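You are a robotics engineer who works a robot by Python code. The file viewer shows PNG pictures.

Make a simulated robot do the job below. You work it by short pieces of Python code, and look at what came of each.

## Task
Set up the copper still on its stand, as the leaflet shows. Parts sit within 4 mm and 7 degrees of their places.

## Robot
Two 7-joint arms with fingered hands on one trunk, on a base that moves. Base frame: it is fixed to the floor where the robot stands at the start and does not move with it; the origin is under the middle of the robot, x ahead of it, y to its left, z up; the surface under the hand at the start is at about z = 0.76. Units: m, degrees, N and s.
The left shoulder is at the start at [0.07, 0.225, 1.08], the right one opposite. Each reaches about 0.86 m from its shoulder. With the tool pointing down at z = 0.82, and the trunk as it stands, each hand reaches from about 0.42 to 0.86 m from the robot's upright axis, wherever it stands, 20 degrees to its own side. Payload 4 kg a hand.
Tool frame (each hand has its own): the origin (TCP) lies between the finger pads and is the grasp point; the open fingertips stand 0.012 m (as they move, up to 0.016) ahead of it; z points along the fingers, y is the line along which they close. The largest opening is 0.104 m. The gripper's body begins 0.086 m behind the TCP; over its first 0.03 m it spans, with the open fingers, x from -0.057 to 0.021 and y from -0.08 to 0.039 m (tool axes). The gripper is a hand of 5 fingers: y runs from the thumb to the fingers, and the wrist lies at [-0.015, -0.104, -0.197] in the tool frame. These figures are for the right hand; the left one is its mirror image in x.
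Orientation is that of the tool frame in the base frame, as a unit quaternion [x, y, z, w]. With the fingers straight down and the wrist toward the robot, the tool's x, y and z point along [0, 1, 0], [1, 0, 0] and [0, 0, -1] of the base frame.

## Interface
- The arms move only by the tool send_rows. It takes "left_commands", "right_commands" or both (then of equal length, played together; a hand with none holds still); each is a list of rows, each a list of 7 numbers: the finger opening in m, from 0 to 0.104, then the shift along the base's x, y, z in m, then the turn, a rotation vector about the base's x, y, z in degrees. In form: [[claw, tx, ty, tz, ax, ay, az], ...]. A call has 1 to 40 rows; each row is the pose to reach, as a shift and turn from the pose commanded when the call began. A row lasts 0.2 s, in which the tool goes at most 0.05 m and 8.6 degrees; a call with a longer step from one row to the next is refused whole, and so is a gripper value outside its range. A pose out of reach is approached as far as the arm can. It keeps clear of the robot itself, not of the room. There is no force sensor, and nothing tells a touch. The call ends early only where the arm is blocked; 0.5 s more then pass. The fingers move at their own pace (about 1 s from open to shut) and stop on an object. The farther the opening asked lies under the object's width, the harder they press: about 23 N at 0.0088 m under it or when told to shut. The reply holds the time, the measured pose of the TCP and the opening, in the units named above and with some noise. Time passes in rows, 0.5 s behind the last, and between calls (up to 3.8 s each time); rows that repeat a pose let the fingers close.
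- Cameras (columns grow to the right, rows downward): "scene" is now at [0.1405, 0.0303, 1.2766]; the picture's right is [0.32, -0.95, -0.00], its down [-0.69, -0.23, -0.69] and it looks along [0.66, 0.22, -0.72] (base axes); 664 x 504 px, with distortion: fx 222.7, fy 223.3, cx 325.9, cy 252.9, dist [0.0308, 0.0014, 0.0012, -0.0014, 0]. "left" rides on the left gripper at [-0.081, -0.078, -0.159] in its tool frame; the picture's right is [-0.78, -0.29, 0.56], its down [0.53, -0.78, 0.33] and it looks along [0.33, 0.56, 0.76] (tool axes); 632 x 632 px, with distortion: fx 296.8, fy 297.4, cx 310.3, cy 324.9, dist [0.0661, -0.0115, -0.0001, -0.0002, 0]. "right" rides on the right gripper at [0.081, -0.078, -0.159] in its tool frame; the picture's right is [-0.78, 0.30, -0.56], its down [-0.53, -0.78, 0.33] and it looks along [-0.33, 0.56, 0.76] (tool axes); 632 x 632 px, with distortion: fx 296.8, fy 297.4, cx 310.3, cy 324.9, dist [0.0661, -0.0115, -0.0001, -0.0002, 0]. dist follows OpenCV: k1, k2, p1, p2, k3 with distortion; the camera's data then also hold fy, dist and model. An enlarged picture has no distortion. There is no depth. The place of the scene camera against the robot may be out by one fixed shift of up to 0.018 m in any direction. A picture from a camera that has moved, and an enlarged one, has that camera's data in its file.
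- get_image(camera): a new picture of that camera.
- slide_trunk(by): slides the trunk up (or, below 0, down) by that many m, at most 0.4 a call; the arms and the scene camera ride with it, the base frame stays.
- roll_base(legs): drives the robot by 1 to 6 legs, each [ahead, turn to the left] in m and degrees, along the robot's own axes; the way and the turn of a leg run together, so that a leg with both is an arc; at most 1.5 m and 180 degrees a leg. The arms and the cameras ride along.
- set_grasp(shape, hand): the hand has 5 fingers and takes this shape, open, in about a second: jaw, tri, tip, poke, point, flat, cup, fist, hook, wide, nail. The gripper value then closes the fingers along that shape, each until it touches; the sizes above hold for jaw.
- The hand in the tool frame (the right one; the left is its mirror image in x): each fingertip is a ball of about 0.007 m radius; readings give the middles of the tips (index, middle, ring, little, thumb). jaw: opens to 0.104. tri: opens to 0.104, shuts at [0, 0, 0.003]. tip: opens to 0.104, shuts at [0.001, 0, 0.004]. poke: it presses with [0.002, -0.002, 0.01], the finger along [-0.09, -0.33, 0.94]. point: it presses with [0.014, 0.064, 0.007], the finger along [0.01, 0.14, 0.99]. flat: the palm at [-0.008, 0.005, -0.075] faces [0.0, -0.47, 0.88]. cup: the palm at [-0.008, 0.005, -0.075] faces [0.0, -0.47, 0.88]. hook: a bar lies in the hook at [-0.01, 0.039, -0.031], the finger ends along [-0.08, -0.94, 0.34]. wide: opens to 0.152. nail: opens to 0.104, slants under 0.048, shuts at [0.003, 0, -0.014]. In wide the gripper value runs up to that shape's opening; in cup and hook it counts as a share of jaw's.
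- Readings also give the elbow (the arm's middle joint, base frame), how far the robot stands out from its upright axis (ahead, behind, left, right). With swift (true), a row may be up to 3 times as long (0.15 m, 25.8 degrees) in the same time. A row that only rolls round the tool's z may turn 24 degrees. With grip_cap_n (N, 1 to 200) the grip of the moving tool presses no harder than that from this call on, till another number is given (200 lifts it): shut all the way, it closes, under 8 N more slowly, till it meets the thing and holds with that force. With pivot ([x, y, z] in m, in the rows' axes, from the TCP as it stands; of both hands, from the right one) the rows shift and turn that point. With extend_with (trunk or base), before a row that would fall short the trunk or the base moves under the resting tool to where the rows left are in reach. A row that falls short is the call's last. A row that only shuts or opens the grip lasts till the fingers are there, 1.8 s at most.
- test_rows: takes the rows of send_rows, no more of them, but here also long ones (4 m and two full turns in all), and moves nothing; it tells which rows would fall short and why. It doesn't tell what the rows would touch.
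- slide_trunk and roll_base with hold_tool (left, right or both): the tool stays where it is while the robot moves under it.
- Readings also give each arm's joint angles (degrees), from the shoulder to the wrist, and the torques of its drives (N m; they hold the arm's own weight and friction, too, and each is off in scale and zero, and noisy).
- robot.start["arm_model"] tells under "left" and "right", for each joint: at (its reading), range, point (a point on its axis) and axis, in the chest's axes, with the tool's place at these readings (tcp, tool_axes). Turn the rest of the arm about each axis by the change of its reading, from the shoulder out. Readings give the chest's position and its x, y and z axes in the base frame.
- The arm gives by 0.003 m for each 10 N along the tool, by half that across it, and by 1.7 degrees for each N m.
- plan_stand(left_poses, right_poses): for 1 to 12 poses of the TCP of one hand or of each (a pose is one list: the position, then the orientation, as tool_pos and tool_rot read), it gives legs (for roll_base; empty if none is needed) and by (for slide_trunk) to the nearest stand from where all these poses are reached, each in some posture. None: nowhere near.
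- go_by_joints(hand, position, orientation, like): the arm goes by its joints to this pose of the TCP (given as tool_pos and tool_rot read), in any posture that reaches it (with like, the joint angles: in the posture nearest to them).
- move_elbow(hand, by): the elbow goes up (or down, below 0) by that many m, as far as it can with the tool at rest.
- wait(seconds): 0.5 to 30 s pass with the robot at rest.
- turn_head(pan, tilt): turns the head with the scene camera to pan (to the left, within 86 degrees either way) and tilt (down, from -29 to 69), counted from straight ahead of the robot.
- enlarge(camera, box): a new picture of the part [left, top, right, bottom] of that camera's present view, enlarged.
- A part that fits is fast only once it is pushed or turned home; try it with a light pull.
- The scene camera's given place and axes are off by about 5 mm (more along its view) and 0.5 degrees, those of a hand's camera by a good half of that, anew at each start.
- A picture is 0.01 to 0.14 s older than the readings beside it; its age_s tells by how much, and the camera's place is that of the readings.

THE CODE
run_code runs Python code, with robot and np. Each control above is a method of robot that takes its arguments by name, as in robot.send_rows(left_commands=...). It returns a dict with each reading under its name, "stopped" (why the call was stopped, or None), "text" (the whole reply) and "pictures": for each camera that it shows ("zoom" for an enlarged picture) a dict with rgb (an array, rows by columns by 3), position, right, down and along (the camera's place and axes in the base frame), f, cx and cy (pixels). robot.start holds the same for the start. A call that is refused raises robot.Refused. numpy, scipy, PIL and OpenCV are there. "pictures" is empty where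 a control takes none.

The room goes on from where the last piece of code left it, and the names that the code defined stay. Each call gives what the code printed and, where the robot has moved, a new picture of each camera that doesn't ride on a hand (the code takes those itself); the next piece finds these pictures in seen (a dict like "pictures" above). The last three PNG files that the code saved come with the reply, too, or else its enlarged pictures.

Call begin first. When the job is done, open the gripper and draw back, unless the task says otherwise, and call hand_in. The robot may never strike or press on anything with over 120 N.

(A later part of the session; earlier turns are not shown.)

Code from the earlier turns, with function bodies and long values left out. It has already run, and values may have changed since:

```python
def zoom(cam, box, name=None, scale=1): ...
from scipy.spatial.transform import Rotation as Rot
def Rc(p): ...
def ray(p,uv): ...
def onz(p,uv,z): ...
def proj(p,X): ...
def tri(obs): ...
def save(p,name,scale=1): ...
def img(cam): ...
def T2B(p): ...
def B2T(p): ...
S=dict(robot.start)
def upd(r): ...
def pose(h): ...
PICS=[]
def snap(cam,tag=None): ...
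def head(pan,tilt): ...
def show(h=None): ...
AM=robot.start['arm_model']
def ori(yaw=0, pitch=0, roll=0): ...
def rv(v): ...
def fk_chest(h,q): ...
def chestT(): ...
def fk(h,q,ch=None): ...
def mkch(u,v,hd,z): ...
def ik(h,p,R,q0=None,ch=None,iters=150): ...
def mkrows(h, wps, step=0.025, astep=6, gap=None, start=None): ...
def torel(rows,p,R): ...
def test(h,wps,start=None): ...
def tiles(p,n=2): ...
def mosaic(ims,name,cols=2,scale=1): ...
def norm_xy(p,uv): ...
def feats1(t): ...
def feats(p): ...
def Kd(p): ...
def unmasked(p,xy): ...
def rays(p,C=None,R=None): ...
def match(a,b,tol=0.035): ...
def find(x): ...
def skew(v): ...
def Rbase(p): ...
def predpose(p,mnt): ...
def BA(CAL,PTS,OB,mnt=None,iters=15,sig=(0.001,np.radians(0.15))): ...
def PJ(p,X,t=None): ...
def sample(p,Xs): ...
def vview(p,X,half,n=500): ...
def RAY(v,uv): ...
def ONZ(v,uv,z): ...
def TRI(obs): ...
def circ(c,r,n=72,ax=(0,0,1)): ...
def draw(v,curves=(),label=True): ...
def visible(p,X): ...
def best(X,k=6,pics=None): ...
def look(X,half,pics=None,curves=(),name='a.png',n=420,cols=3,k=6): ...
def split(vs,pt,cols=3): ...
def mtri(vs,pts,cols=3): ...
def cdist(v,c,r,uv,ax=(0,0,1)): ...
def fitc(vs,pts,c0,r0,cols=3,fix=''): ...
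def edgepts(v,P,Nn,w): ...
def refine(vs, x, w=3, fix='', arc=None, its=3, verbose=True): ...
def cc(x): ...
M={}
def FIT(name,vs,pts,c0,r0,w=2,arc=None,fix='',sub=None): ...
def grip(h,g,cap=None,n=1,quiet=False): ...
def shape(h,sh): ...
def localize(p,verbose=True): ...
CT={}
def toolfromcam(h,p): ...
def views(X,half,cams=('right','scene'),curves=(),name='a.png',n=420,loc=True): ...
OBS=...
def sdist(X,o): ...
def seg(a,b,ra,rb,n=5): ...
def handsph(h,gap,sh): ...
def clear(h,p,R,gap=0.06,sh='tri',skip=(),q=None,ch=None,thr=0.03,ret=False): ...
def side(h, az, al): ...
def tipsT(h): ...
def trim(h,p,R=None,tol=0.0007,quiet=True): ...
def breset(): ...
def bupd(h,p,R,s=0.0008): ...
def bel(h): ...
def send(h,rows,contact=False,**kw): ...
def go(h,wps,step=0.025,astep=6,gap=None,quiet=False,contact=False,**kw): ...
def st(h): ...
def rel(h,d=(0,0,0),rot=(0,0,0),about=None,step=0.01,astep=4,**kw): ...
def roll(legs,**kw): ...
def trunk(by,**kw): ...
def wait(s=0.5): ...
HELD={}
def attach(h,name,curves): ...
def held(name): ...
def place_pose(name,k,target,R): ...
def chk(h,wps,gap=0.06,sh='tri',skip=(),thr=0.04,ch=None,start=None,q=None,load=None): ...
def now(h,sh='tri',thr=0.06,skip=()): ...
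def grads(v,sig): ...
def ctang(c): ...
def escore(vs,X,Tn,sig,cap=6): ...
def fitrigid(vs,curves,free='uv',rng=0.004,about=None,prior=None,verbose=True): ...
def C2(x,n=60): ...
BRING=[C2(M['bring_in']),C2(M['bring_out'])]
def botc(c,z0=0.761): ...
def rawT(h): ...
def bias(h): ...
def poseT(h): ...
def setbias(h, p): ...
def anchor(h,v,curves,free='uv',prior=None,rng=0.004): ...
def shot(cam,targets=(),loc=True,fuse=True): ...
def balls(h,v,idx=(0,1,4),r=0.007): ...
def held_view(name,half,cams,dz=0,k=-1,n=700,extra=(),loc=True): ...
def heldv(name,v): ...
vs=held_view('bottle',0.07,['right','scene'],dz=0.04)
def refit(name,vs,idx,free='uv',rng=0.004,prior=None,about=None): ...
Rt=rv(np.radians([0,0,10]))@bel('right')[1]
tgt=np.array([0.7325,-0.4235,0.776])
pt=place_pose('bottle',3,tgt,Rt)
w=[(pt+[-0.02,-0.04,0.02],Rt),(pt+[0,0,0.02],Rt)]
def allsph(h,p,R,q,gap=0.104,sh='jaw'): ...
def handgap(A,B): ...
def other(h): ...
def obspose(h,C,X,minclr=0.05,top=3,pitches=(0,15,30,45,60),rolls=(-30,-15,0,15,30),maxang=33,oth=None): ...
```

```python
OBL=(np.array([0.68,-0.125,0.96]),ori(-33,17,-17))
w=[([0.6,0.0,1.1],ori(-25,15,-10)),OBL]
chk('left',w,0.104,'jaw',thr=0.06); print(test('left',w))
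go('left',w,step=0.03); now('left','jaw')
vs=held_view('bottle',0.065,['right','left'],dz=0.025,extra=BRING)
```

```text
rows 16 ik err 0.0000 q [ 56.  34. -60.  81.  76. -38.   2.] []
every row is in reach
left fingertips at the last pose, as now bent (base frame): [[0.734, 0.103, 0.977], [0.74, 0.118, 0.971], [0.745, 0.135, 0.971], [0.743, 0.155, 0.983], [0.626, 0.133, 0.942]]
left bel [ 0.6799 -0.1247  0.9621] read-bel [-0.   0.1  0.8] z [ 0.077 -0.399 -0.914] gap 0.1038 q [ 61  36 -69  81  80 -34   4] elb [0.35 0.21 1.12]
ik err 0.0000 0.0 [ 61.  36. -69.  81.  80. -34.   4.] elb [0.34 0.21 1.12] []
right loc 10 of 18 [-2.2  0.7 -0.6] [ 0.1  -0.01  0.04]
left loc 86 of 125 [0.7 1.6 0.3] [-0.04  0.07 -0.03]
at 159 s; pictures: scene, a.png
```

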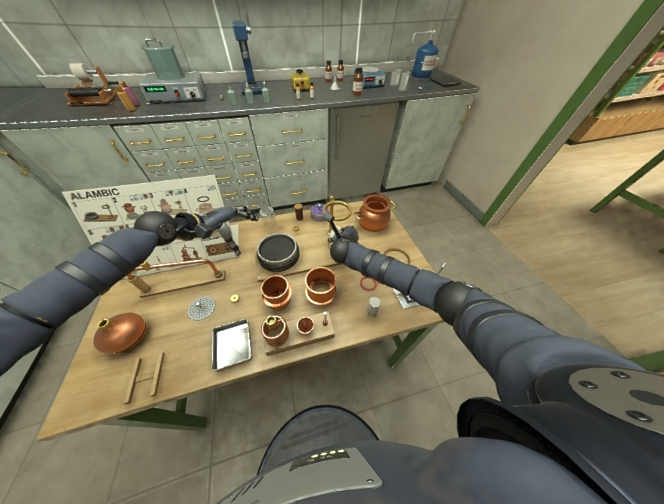

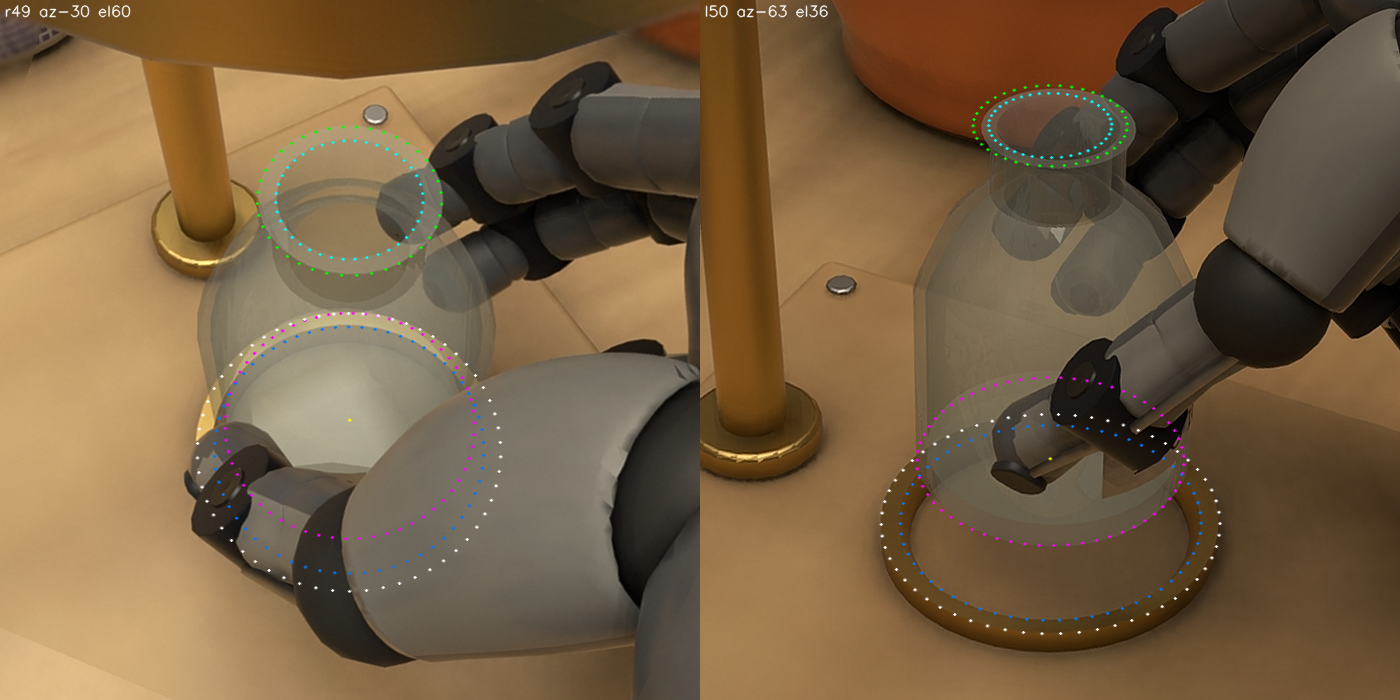

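```python
setbias('right',vs[0]['pic'])
c=heldv('bottle',vs[0])[3][0]; print(c-tgt, held('bottle')[3][0]-tgt)
d=tgt-c; rel('right',[d[0],d[1],d[2]+0.008],step=0.004)
vs=held_view('bottle',0.05,['right','left'],dz=0.015,extra=BRING)
```

```text
bias [-1.7  0.9 -0.3] [-1.4  2.9 -0.3]
[-0.0015  0.0007  0.0201] [-0.0001  0.0004  0.0204]
right bel [ 0.7321 -0.4258  0.8148] read-bel [-2.  -1.6 -1. ] z [ 0.656  0.259 -0.71 ] gap 0.0422 q [ 39  26 -58  70 -10 -60 141] elb [ 0.3  -0.55  1.02]
right loc 7 of 16 [-0.1 -0.3 -0.3] [-0.01  0.05  0.02]
left loc 91 of 127 [0.5 0.1 0. ] [0.01 0.02 0.01]
at 160 s; pictures: scene, a.png
```

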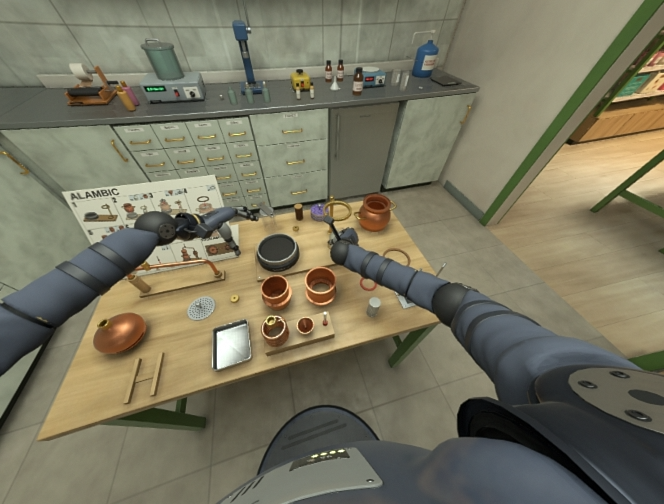

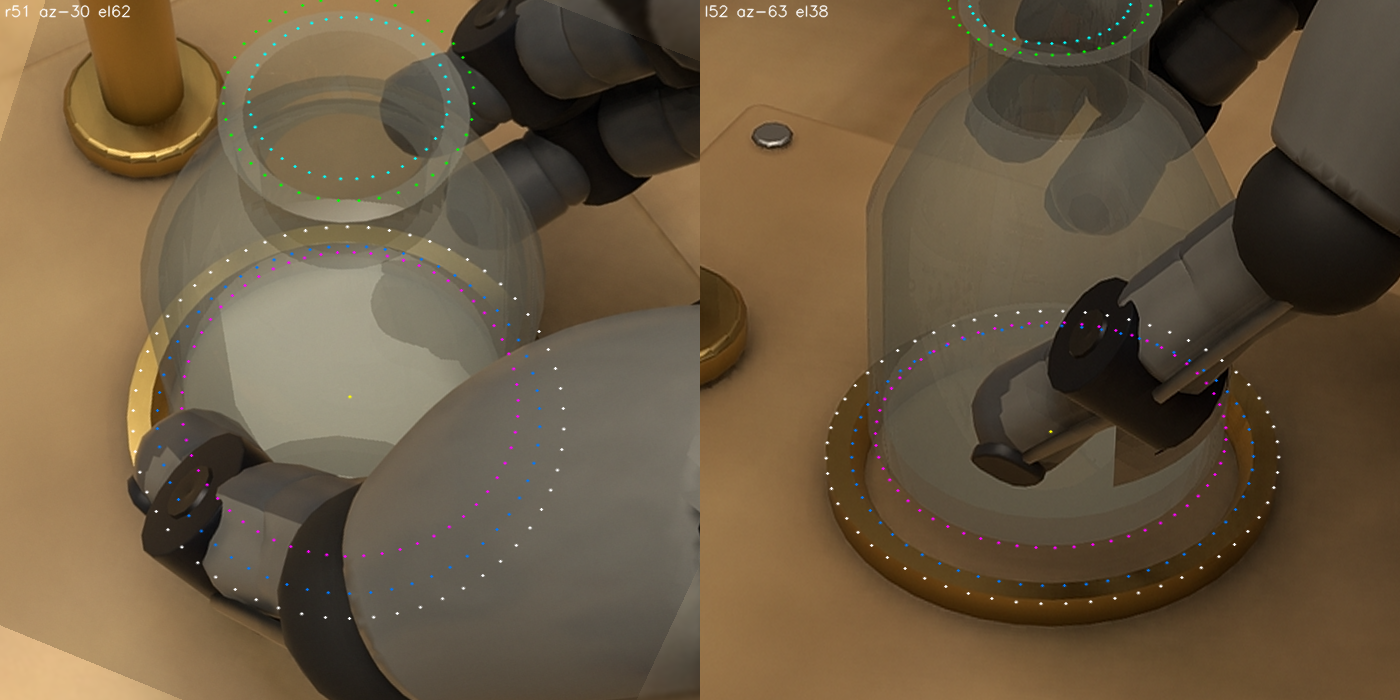

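```python
rel('right',[0,0,-0.0078],step=0.003,contact=True)
grip('right',0.056); grip('right',0.075)
vs=views(tgt+[0,0,0.035],0.06,cams=['right','left'],curves=BRING+botc(tgt[:2],0.776),n=700)
```

```text
right bel [ 0.7319 -0.4257  0.8069] read-bel [-1.2 -1.3 -0.8] z [ 0.655  0.259 -0.71 ] gap 0.0431 q [ 39  25 -58  68 -11 -59 142] elb [ 0.3  -0.55  1.01]
gap 0.056 [[0.0093, 0.0354, 0.0041], [-0.0089, 0.0351, 0.0039], [-0.0248, -0.0062, -0.0597], [-0.0364, -0.0086, -0.0629], [-0.0001, -0.0366, 0.0034]]
gap 0.0745 [[0.0095, 0.0439, 0.0039], [-0.0086, 0.0444, 0.0036], [-0.0248, -0.0066, -0.0562], [-0.037, -0.0075, -0.0623], [0.0001, -0.0458, 0.0027]]
right few matches 11
left loc 89 of 123 [0.2 0.4 0.1] [ 0.02  0.04 -0.  ]
at 163 s; pictures: scene, a.png
```

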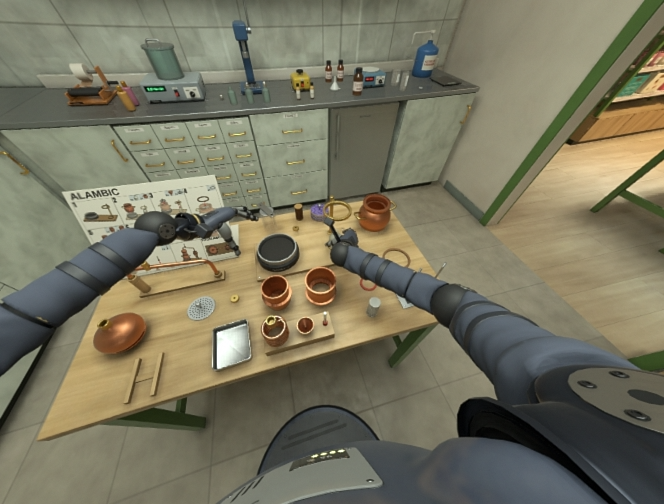

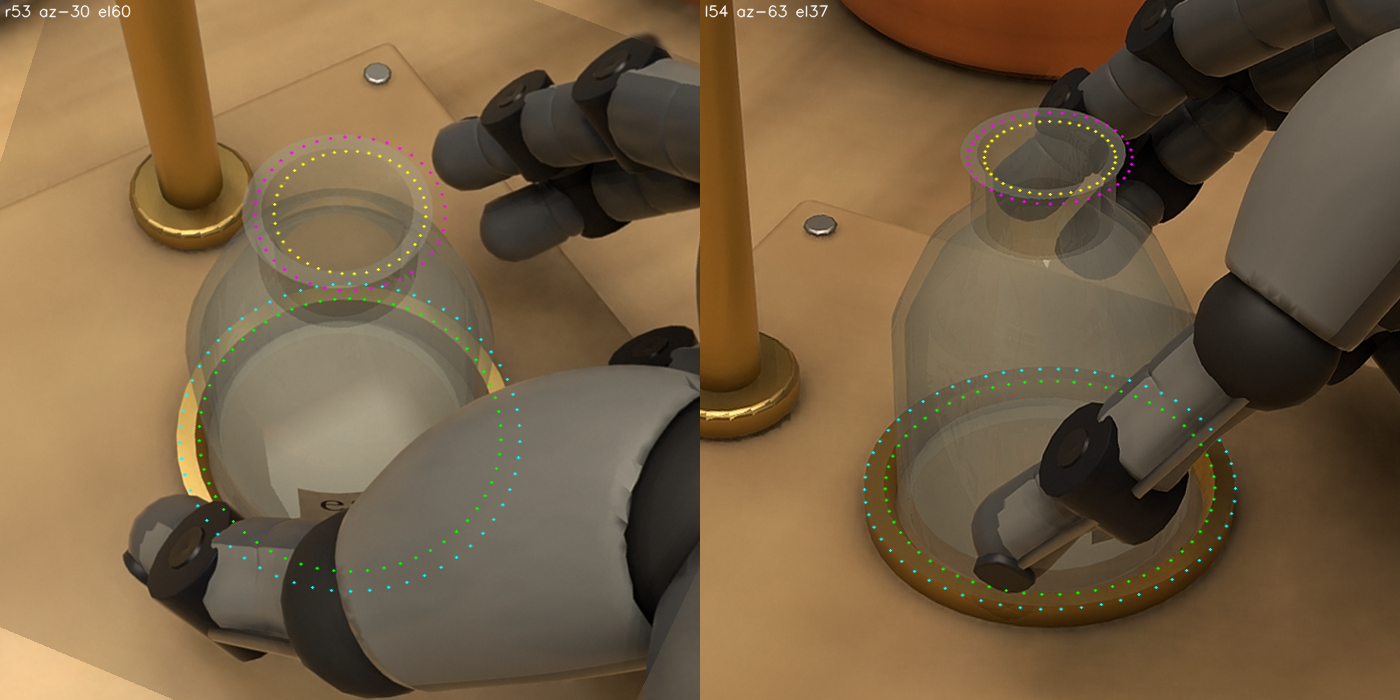

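```python
p,R=bel('right'); ah=R[:,2]*[1,1,0]; ah/=np.linalg.norm(ah)
OBS['bottle']=(0.7335,-0.423,0.026,0.776,0.851)
w=[(p-0.06*ah+[0,0,0.03],R),(p-0.11*ah+[0,0,0.10],R),(p-0.13*ah+[0,0,0.22],R)]
chk('right',w,0.075)
go('right',w,step=0.015)
vs=views(tgt+[0,0,0.04],0.06,cams=['left','right'],curves=BRING+botc(tgt[:2],0.776),n=700)
x,F=fitrigid(vs[:1],botc(tgt[:2],0.776)); fitrigid(vs[:1],BRING)
```

```text
rows 11 ik err 0.0000 q [ 17.  10.  -5. 122. -15. -89.  84.] [(13, 'bottle', 'fing', 0), (24, 'board', 'fing2', 0), (38, 'col', 'wrist', 0), (39, 'table', 'fing2', 0)]
right bel [ 0.6101 -0.475   1.0274] read-bel [-0.5 -0.9  0.2] z [ 0.656  0.258 -0.709] gap 0.0745 q [ 39  52 -47 122  10 -90 132] elb [ 0.25 -0.67  1.09]
left loc 90 of 124 [-0.1  0.   0.6] [ 0.02  0.04 -0.  ]
right loc 80 of 115 [-0.4 -0.1 -0.6] [0.02 0.03 0.05]
fit uv [ 1.48 -0.99] score 0.462 (was 0.084)
fit uv [ 0.22 -0.71] score 0.441 (was 0.256)
at 167 s; pictures: scene, a.png
```

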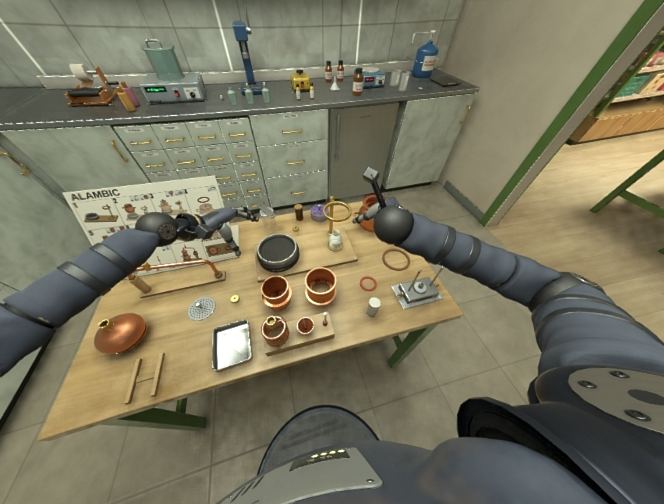

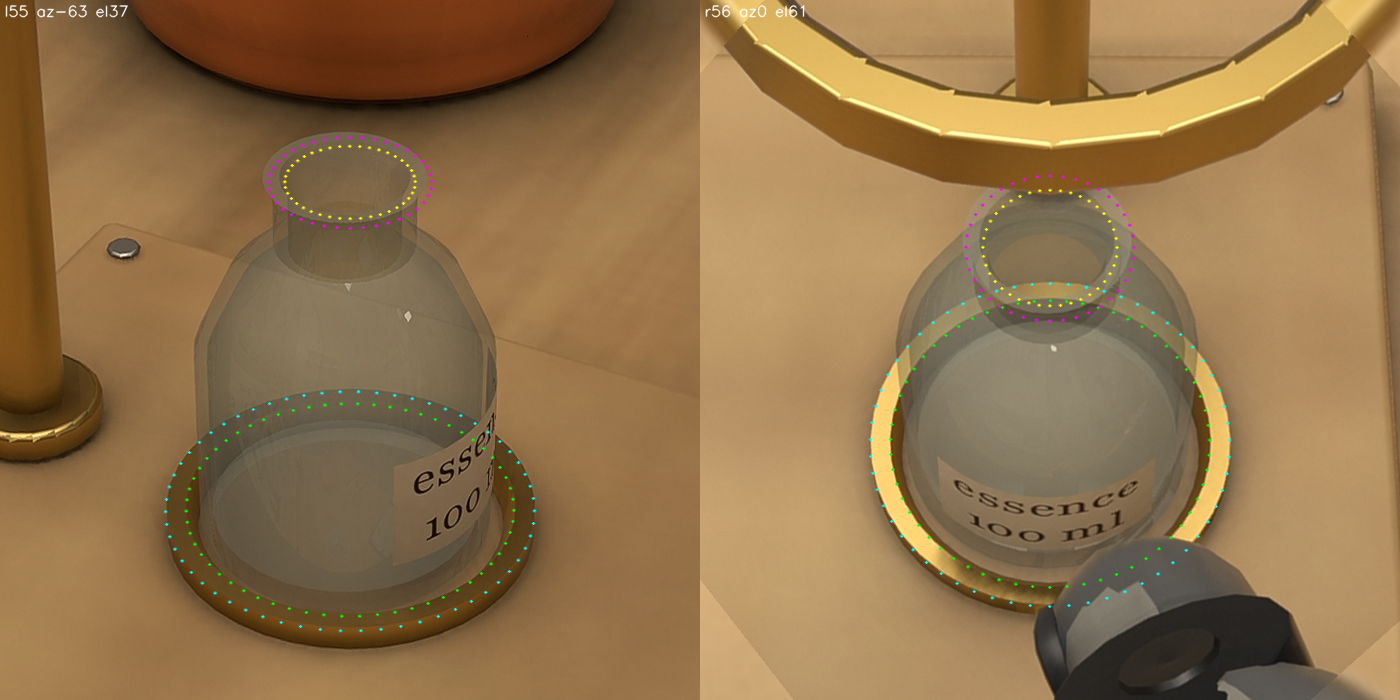

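```python
M['bot_now']=np.array([0.7334,-0.4232,0.8506])
p_l=shot('left',[([0.829,-0.626,0.82],0.11)]); p_r=shot('right',[([0.829,-0.626,0.82],0.11)]); p_s=shot('scene',[([0.829,-0.626,0.82],0.11)])
PARKL=(np.array([0.5,0.17,1.13]),ori(-15,15,0))
go('left',[([0.6,0.0,1.1],ori(-25,15,-10)),PARKL],step=0.03)
cp=np.array([0.829,-0.6262])
vs=look([*cp,0.825],0.115,pics=[PICS[20],PICS[19],p_l,p_r,p_s,PICS[44]],curves=[circ([*cp,0.761],0.058),circ([*cp,0.8704],0.0447)],n=520)
```

```text
left loc 91 of 126 [0.2 0.1 0.2] [ 0.02  0.04 -0.  ]
right loc 79 of 110 [-0.1  0.1 -0.4] [0.03 0.02 0.05]
scene loc 176 of 237 [-0.6  0.9 -0.2] [0.01 0.03 0.  ]
left bel [0.4995 0.1693 1.1298] read-bel [-0.3 -0.5 -0.2] z [ 0.251 -0.069 -0.965] gap 0.1038 q [ 67  98 -60 126  81 -44  20] elb [0.07 0.36 1.27]
at 170 s; pictures: scene, a.png
```

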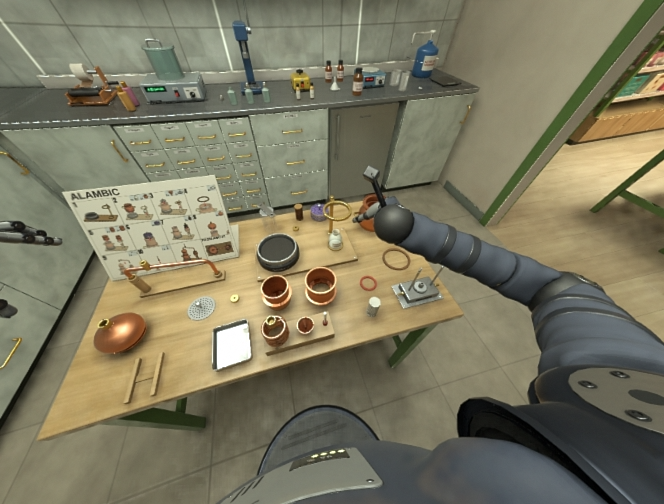

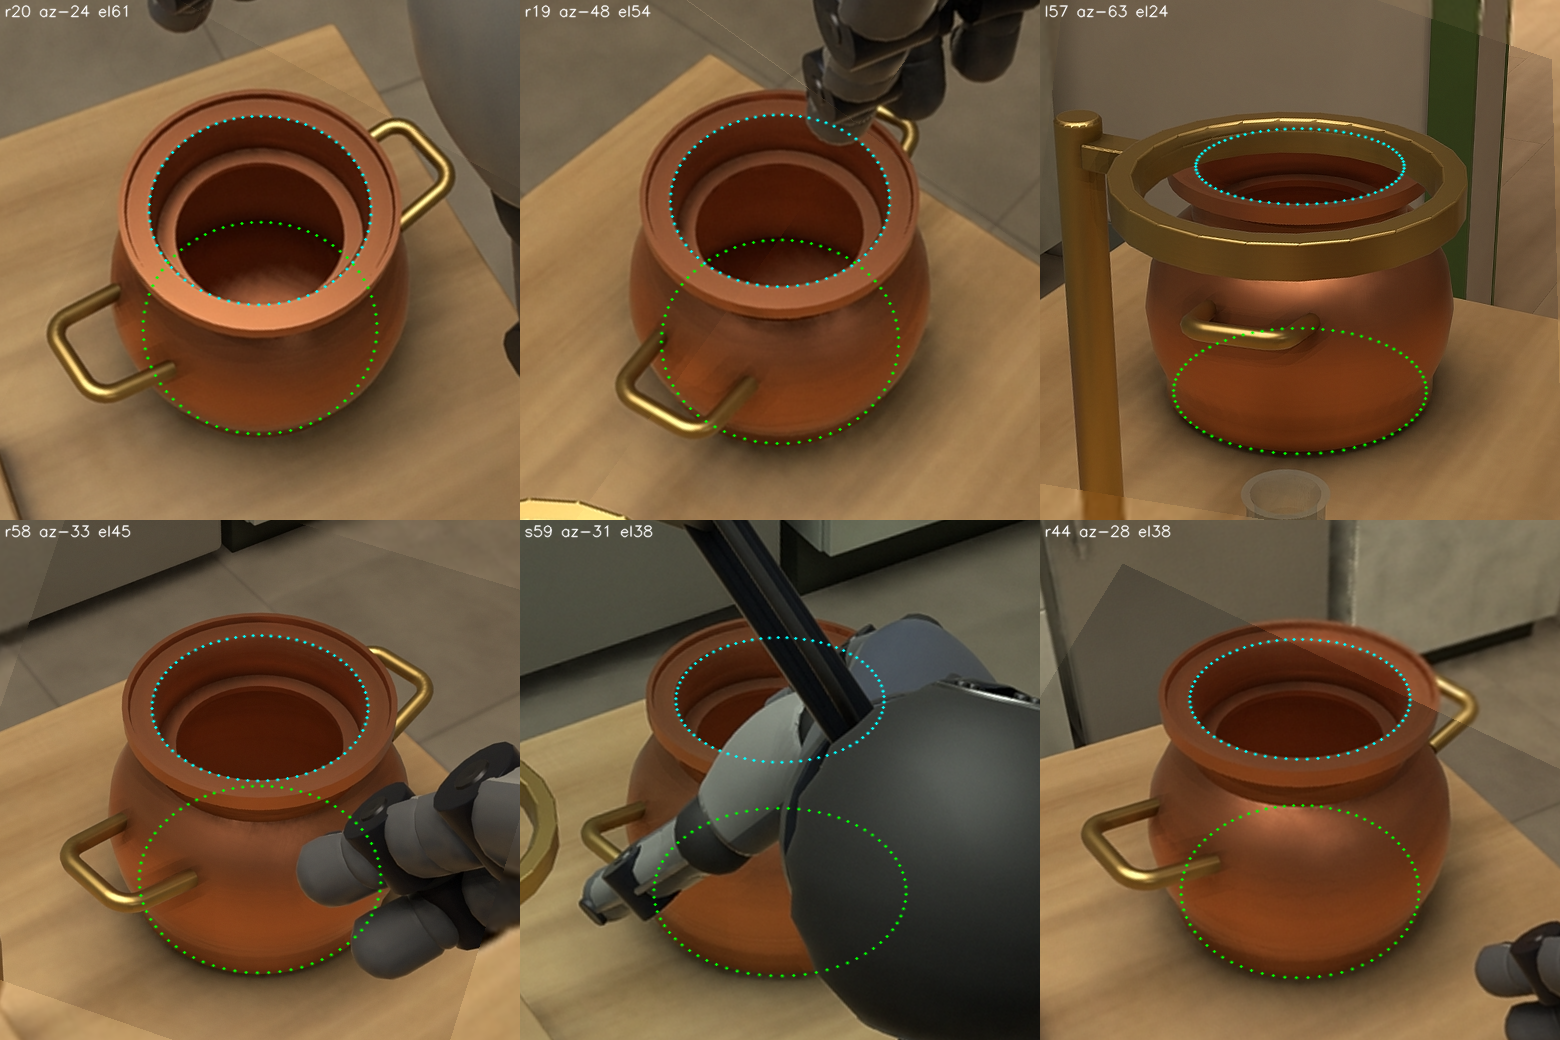

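```python
for z in [0.833,0.836,0.839]:
    a=ONZ(vs[0],[(52,326),(103,399),(397,122),(452,178)],z); m=a.mean(0); d=(a[0]+a[1]-a[2]-a[3])/2
    print(z,m,np.degrees(np.arctan2(d[1],d[0])),np.linalg.norm(d)/2,np.linalg.norm(a[0]-a[1]))
    a=ONZ(vs[3],[(65,852-520),(122,907-520),(380,651-520),(430,690-520)],z); m=a.mean(0); d=(a[0]+a[1]-a[2]-a[3])/2
    print(z,m,np.degrees(np.arctan2(d[1],d[0])),np.linalg.norm(d)/2,np.linalg.norm(a[0]-a[1]))
for u,hd,z in [(0.12,0.4,1.2),(0.13,0.4,1.2),(0.12,0.4,1.1)]:
    ch=mkch(u,-0.198,hd,z); print(u,hd,z)
    for yaw in [-10,10]:
        clear('right',np.array([*cp,0.869]),ori(yaw),0.135,'wide',skip=['pot','poth'],ch=ch,thr=0.05)
        clear('right',np.array([0.733,-0.199,0.925]),ori(yaw-9.5),0.135,'wide',skip=['pot','poth'],ch=ch,thr=0.05)
```

```text
0.833 [ 0.8293 -0.6268  0.833 ] 100.69521056291485 0.09211717273497945 0.04021186130913144
0.833 [ 0.829  -0.6276  0.833 ] 99.51876830032316 0.09330688980275723 0.03819453604885
0.836 [ 0.8277 -0.6261  0.836 ] 100.69521056291485 0.09140767507432691 0.03990214466583638
0.836 [ 0.8265 -0.626   0.836 ] 99.51876830032317 0.0925396976160644 0.03788049118364254
0.839 [ 0.8262 -0.6254  0.839 ] 100.69521056291485 0.09069817741367446 0.03959242802254135
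0.839 [ 0.824  -0.6243  0.839 ] 99.51876830032315 0.09177250542937168 0.03756644631843509
0.12 0.4 1.2
ik err 0.0000 0.0 [ 61.  45. -58.  56.  55. -52.  21.] elb [ 0.41 -0.64  1.09] []
ik err 0.0000 0.0 [ 81.  11. -92.  83.  45. -87.  94.] elb [ 0.52 -0.47  1.15] []
ik err 0.0000 0.0 [ 62.  43. -54.  47.  73. -51. -14.] elb [ 0.42 -0.63  1.09] []
ik err 0.0000 0.0 [ 75.  17. -84.  87.  41. -79.  72.] elb [ 0.5  -0.5   1.12] []
0.13 0.4 1.2
ik err 0.0000 0.0 [ 60.  47. -58.  60.  54. -52.  23.] elb [ 0.41 -0.65  1.09] []
ik err 0.0000 0.0 [ 82.  12. -93.  85.  45. -88.  96.] elb [ 0.53 -0.47  1.15] []
ik err 0.0000 0.0 [ 60.  46. -55.  52.  73. -51. -12.] elb [ 0.42 -0.65  1.09] []
ik err 0.0000 0.0 [ 76.  18. -85.  90.  41. -79.  74.] elb [ 0.51 -0.5   1.12] []
0.12 0.4 1.1
ik err 0.0000 0.0 [ 71.  48. -60.  62.  58. -63.  22.] elb [ 0.42 -0.65  1.03] []
ik err 0.0000 0.0 [ 98.  11. -97.  84.  62. -87.  94.] elb [ 0.52 -0.47  1.15] []
ik err 0.0000 0.0 [ 71.  47. -56.  54.  73. -61.  -9.] elb [ 0.42 -0.65  1.03] []
ik err 0.0000 0.0 [ 92.  18. -89.  89.  57. -80.  74.] elb [ 0.51 -0.5   1.11] []
at 170 s; pictures: none, as the robot has not moved
```

```python
go('right',[([0.6,-0.55,1.08],ori(5,10))],step=0.025)
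roll([[0.10,0]])
trunk(-0.05)
shape('right','wide'); grip('right',0.138)
Rg=ori(5); pg=np.array([*cp,0.869])+0.004*Rg[:,0]
w=[(pg+[-0.03,0,0.17],Rg),(pg+[0,0,0.05],Rg)]
chk('right',w+[(pg,Rg)],0.138,'wide',skip=['poth']); print(test('right',w+[(pg,Rg)]))
```

```text
right bel [ 0.6007 -0.551   1.0815] read-bel [ 0.4 -0.6  0.9] z [ 0.174  0.018 -0.985] gap 0.0749 q [ 57  73 -50 111  60 -60  34] elb [ 0.2  -0.73  1.2 ]
left T [0.6005 0.1694 1.1286] z [ 0.247 -0.069 -0.966] y [ 0.934 -0.25   0.257] gap 0.1038 q [67.1, 97.4, -60.2, 125.7, 80.9, -43.9, 20.1] elb [0.174 0.358 1.268]
right T [ 0.7046 -0.5499  1.0794] z [ 0.172  0.021 -0.985] y [0.981 0.087 0.173] gap 0.0749 q [57.2, 72.9, -50.0, 110.6, 60.1, -59.9, 33.6] elb [ 0.302 -0.733  1.199]
base T [ 0.1341 -0.1993] 0.7 chest z 1.25 clock 175.2
left T [0.5979 0.1697 1.0786] z [ 0.248 -0.071 -0.966] y [ 0.933 -0.25   0.258] gap 0.1038 q [66.2, 97.4, -59.9, 125.7, 80.5, -43.4, 20.3] elb [0.175 0.358 1.222]
right T [ 0.7009 -0.5498  1.0312] z [ 0.176  0.019 -0.984] y [0.981 0.084 0.177] gap 0.0749 q [57.3, 73.0, -50.6, 110.5, 59.9, -59.5, 33.8] elb [ 0.305 -0.732  1.152]
base T [ 0.1339 -0.1993] 0.7 chest z 1.2016 clock 176.4
gap 0.14 [[0.0058, 0.076, -0.0081], [-0.0115, 0.0754, -0.007], [-0.0278, 0.0766, -0.011], [-0.0444, 0.0713, -0.0313], [0.0003, -0.077, -0.0092]]
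rows 12 ik err 0.0000 q [ 60.  46. -57.  55.  68. -50.  -2.] [(-8, 'pot', 'fing2', 11), (9, 'pot', 'fing', 10)]
every row is in reach
right fingertips at the last pose, as now bent (base frame): [[1.061, -0.254, 0.877], [1.069, -0.27, 0.876], [1.077, -0.284, 0.88], [1.079, -0.301, 0.9], [0.926, -0.326, 0.878]]
at 179 s; pictures: scene
```

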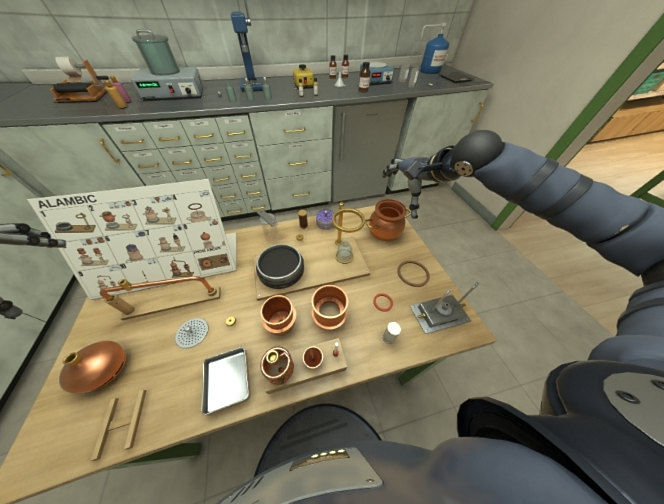

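```python
go('right',w,step=0.02)
def potc(c,z0=0.761): return [circ([*c,z0+0.1094],0.0447,80),circ([*c,z0+0.1123],0.0556,80),circ([*c,z0+0.0874],0.0358,60)]
vs=views([*cp,0.865],0.1,cams=['right','scene'],name=None,n=700)
anchor('right',vs[0],potc(cp)); fitrigid(vs[1:],potc(cp)); st('right')
mosaic([draw(v,potc(cp)+balls('right',v,(0,1,2,4))) for v in vs],'a.png')
```

```text
right bel [ 0.8301 -0.622   0.9189] read-bel [ 0.6  0.1 -0. ] z [-0.001  0.004 -1.   ] gap 0.1375 q [ 62  47 -52  58  66 -57  -2] elb [ 0.42 -0.65  1.1 ]
right loc 70 of 97 [-0.3  0.4  0. ] [ 0.03  0.03 -0.04]
scene loc 296 of 363 [-0.5  1.  -0.2] [-0.    0.02  0.01]
fit uv [0.88 0.05] score 0.461 (was 0.412)
bias [-1.9  0.3 -0.7] [-1.3  0.5  0.7]
fit uv [1.1  0.63] score 0.442 (was 0.362)
right bel [ 0.8295 -0.6216  0.9196] read-bel [-0.3 -0.1 -0.7] z [-0.002  0.003 -1.   ] gap 0.1375 q [ 62  47 -52  58  66 -57  -2] elb [ 0.42 -0.65  1.1 ]
at 182 s; pictures: scene, a.png
```

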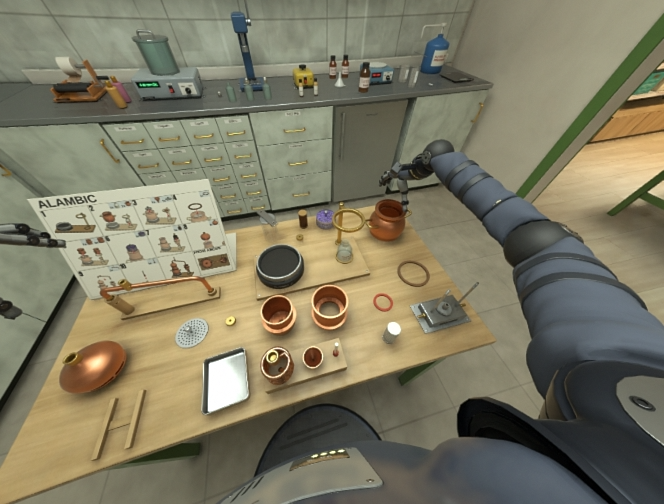

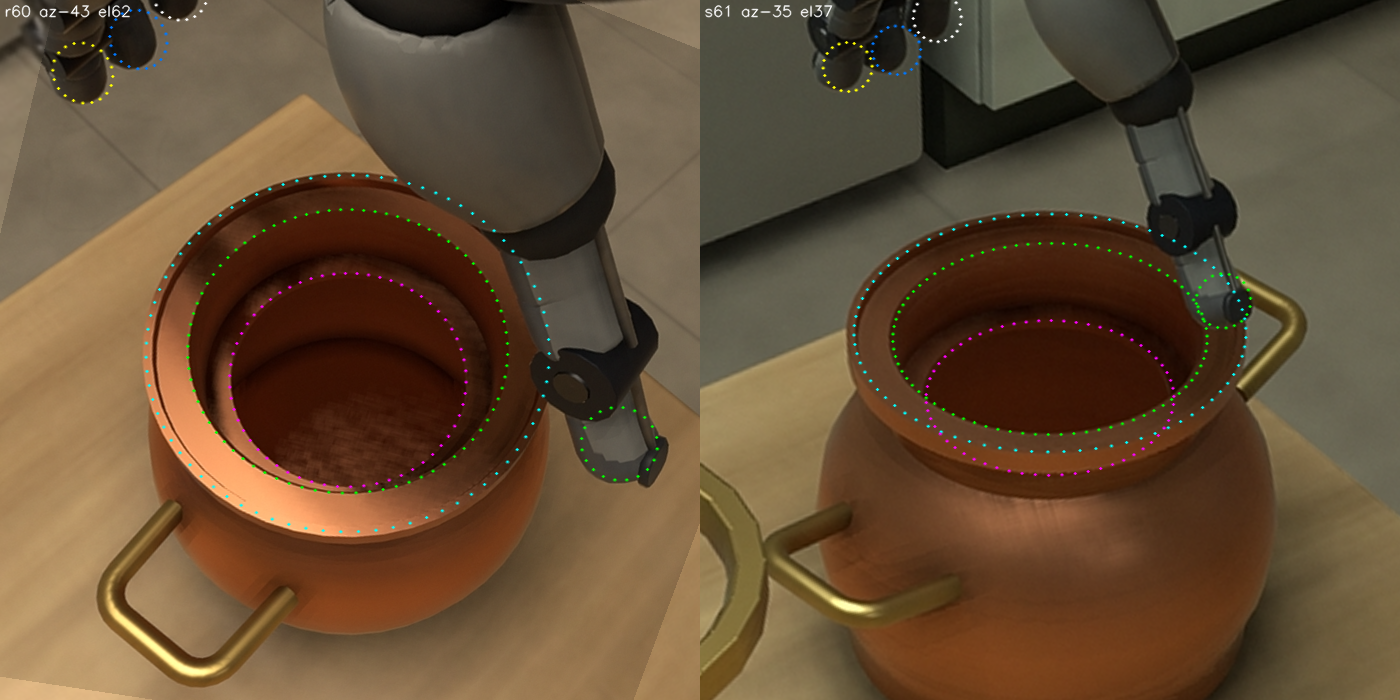

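```python
go('right',[(pg,Rg)],step=0.01)
grip('right',0.123,cap=200); wait(0.5)
vs=views([*cp,0.865],0.09,cams=['right','scene'],name=None,n=700)
fitrigid(vs[:1],potc(cp)); st('right'); print(tipsT('right'))
mosaic([draw(v,potc(cp)+balls('right',v,(0,1,2,4))) for v in vs],'a.png')
```

```text
right bel [ 0.8284 -0.6223  0.8689] read-bel [-1.  -0.3 -0.4] z [-0.001  0.002 -1.   ] gap 0.1375 q [ 58  45 -52  54  66 -52  -3] elb [ 0.42 -0.64  1.08]
gap 0.1221 [[0.0061, 0.0683, -0.0022], [-0.011, 0.0683, -0.0018], [-0.0277, 0.069, -0.0049], [-0.0429, 0.0663, -0.0258], [-0.0003, -0.0689, -0.0036]]
right loc 47 of 84 [0.4 0.4 0.5] [0.03 0.04 0.  ]
scene loc 299 of 379 [-0.6  0.9 -0.4] [0.01 0.01 0.01]
fit uv [0.6  0.41] score 0.359 (was 0.311)
right bel [ 0.8285 -0.6221  0.8692] read-bel [-1.2 -0.4 -0.2] z [-0.002  0.002 -1.   ] gap 0.1226 q [ 58  45 -52  54  66 -52  -3] elb [ 0.42 -0.64  1.08]
[[ 0.8948 -0.6106  0.8711]
 [ 0.8976 -0.6277  0.8705]
 [ 0.8984 -0.6442  0.8737]
 [ 0.897  -0.6596  0.8946]
 [ 0.7586 -0.6287  0.8726]]
at 185 s; pictures: scene, a.png
```

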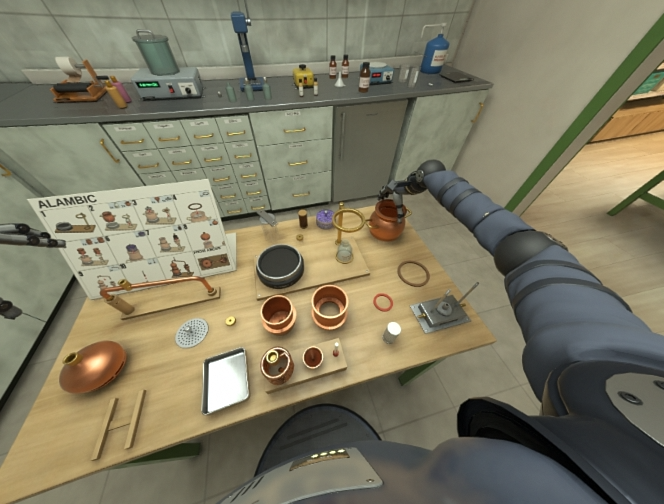

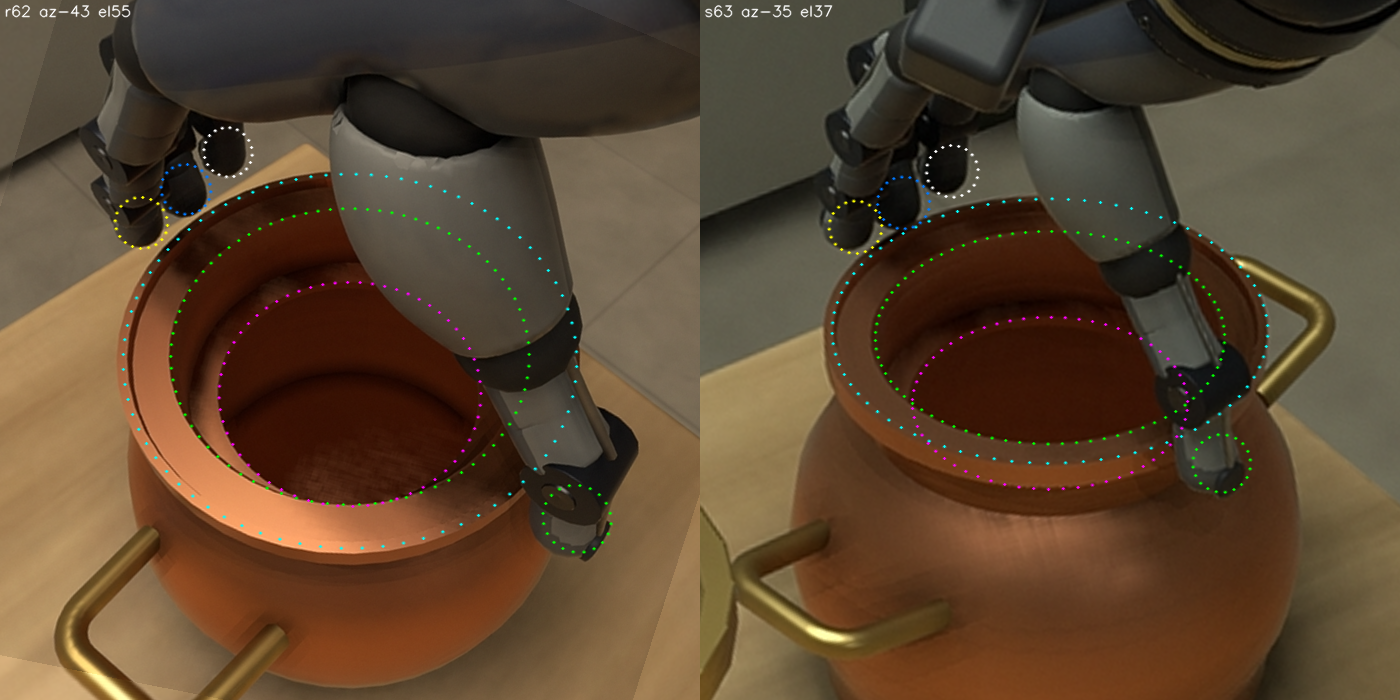

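```python
grip('right',0.096); wait(0.5)
cp2=cp+[0.0006,0.0003]
attach('right','pot',potc(cp2)+[circ([*cp2,0.761],0.06,80),np.array([[*cp2,0.761]])])
q0=np.array(S['right_joint torques'])
rel('right',[0,0,0.012],step=0.004); print(S['right_fingertips'],np.array(S['right_joint torques'])-q0)
vs=held_view('pot',0.1,['right','scene'],dz=0.08)
fitrigid(vs[:1],heldv('pot',vs[0])[:3],'uv')
```

```text
gap 0.1095 [[0.0062, 0.0608, 0.0006], [-0.011, 0.0616, 0.0021], [-0.0271, 0.0576, 0.0004], [-0.0431, 0.055, -0.0172], [-0.0004, -0.0614, 0.0009]]
right bel [ 0.8286 -0.622   0.8814] read-bel [0.7 0.2 1.4] z [ 0.001  0.002 -1.   ] gap 0.0951 q [ 60  46 -54  56  67 -52  -2] elb [ 0.41 -0.65  1.09]
[[0.0064, 0.0493, 0.0069], [-0.011, 0.0557, 0.004], [-0.0274, 0.0544, 0.0011], [-0.0431, 0.0529, -0.0175], [0.0012, -0.0511, 0.0039]] [-1.99  0.99 -0.86 -0.52 -0.34 -0.2  -0.01]
right loc 65 of 98 [0.6 0.9 0.2] [ 0.05 -0.02 -0.04]
scene loc 310 of 378 [-0.5  0.9 -0.1] [-0.    0.02 -0.  ]
fit uv [-4.34  3.48] score 0.221 (was 0.158)
at 188 s; pictures: scene, a.png
```

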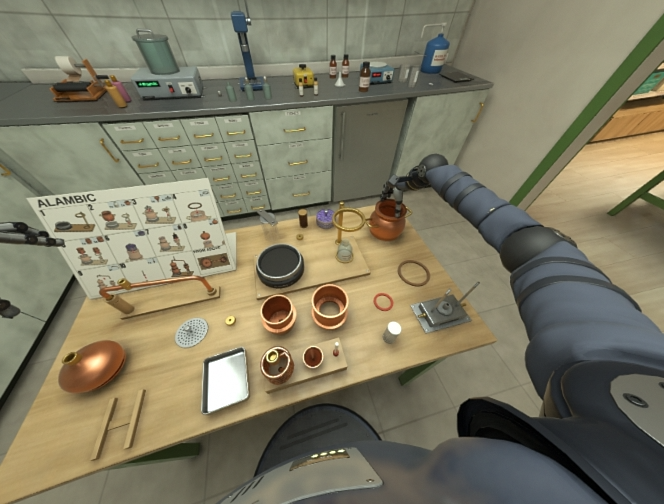

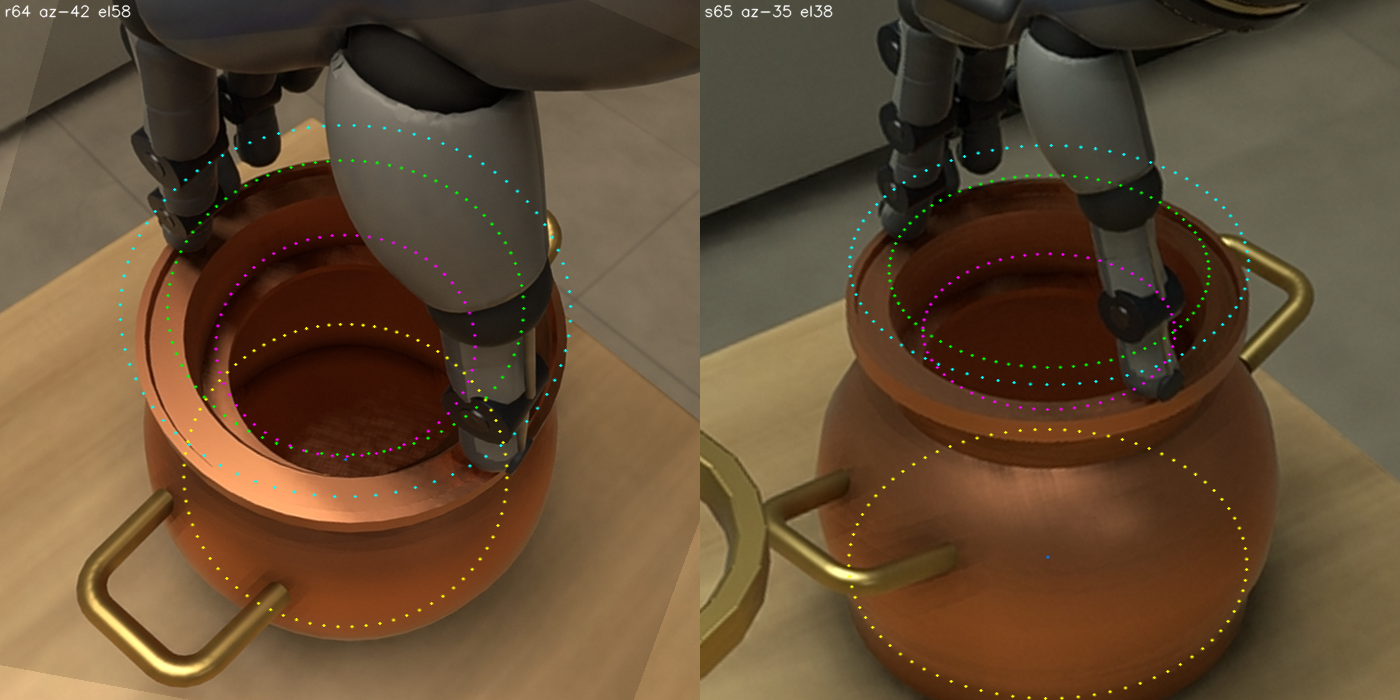

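```python
rel('right',[0,0,0.012],step=0.004,quiet=True)
grip('right',0.135)
vs=views([*cp,0.865],0.09,cams=['right','scene'],name=None,n=700)
x,F=fitrigid(vs,potc(cp),'uv'); st('right')
mosaic([draw(v,[F(c) for c in potc(cp)]) for v in vs],'a.png')
v2=views([cp[0]-0.045,cp[1]+0.035,0.862],0.03,cams=['scene'],name='b.png',n=700)
```

```text
gap 0.1343 [[0.006, 0.0736, -0.007], [-0.0109, 0.0739, -0.0061], [-0.0275, 0.0755, -0.0104], [-0.043, 0.0675, -0.0275], [-0.0001, -0.0748, -0.0081]]
right loc 64 of 96 [-0.1  0.4  0.2] [-0.05  0.02  0.04]
scene loc 311 of 389 [-0.5  1.  -0.1] [ 0.    0.02 -0.  ]
fit uv [1.4  0.84] score 0.377 (was 0.292)
right bel [ 0.8285 -0.6216  0.8935] read-bel [-1.2 -0.4 -1. ] z [-0.002  0.002 -1.   ] gap 0.1343 q [ 61  47 -54  57  67 -54  -1] elb [ 0.42 -0.65  1.09]
scene loc 311 of 385 [-0.6  0.8 -0.1] [0.   0.01 0.  ]
at 191 s; pictures: scene, a.png, b.png
```

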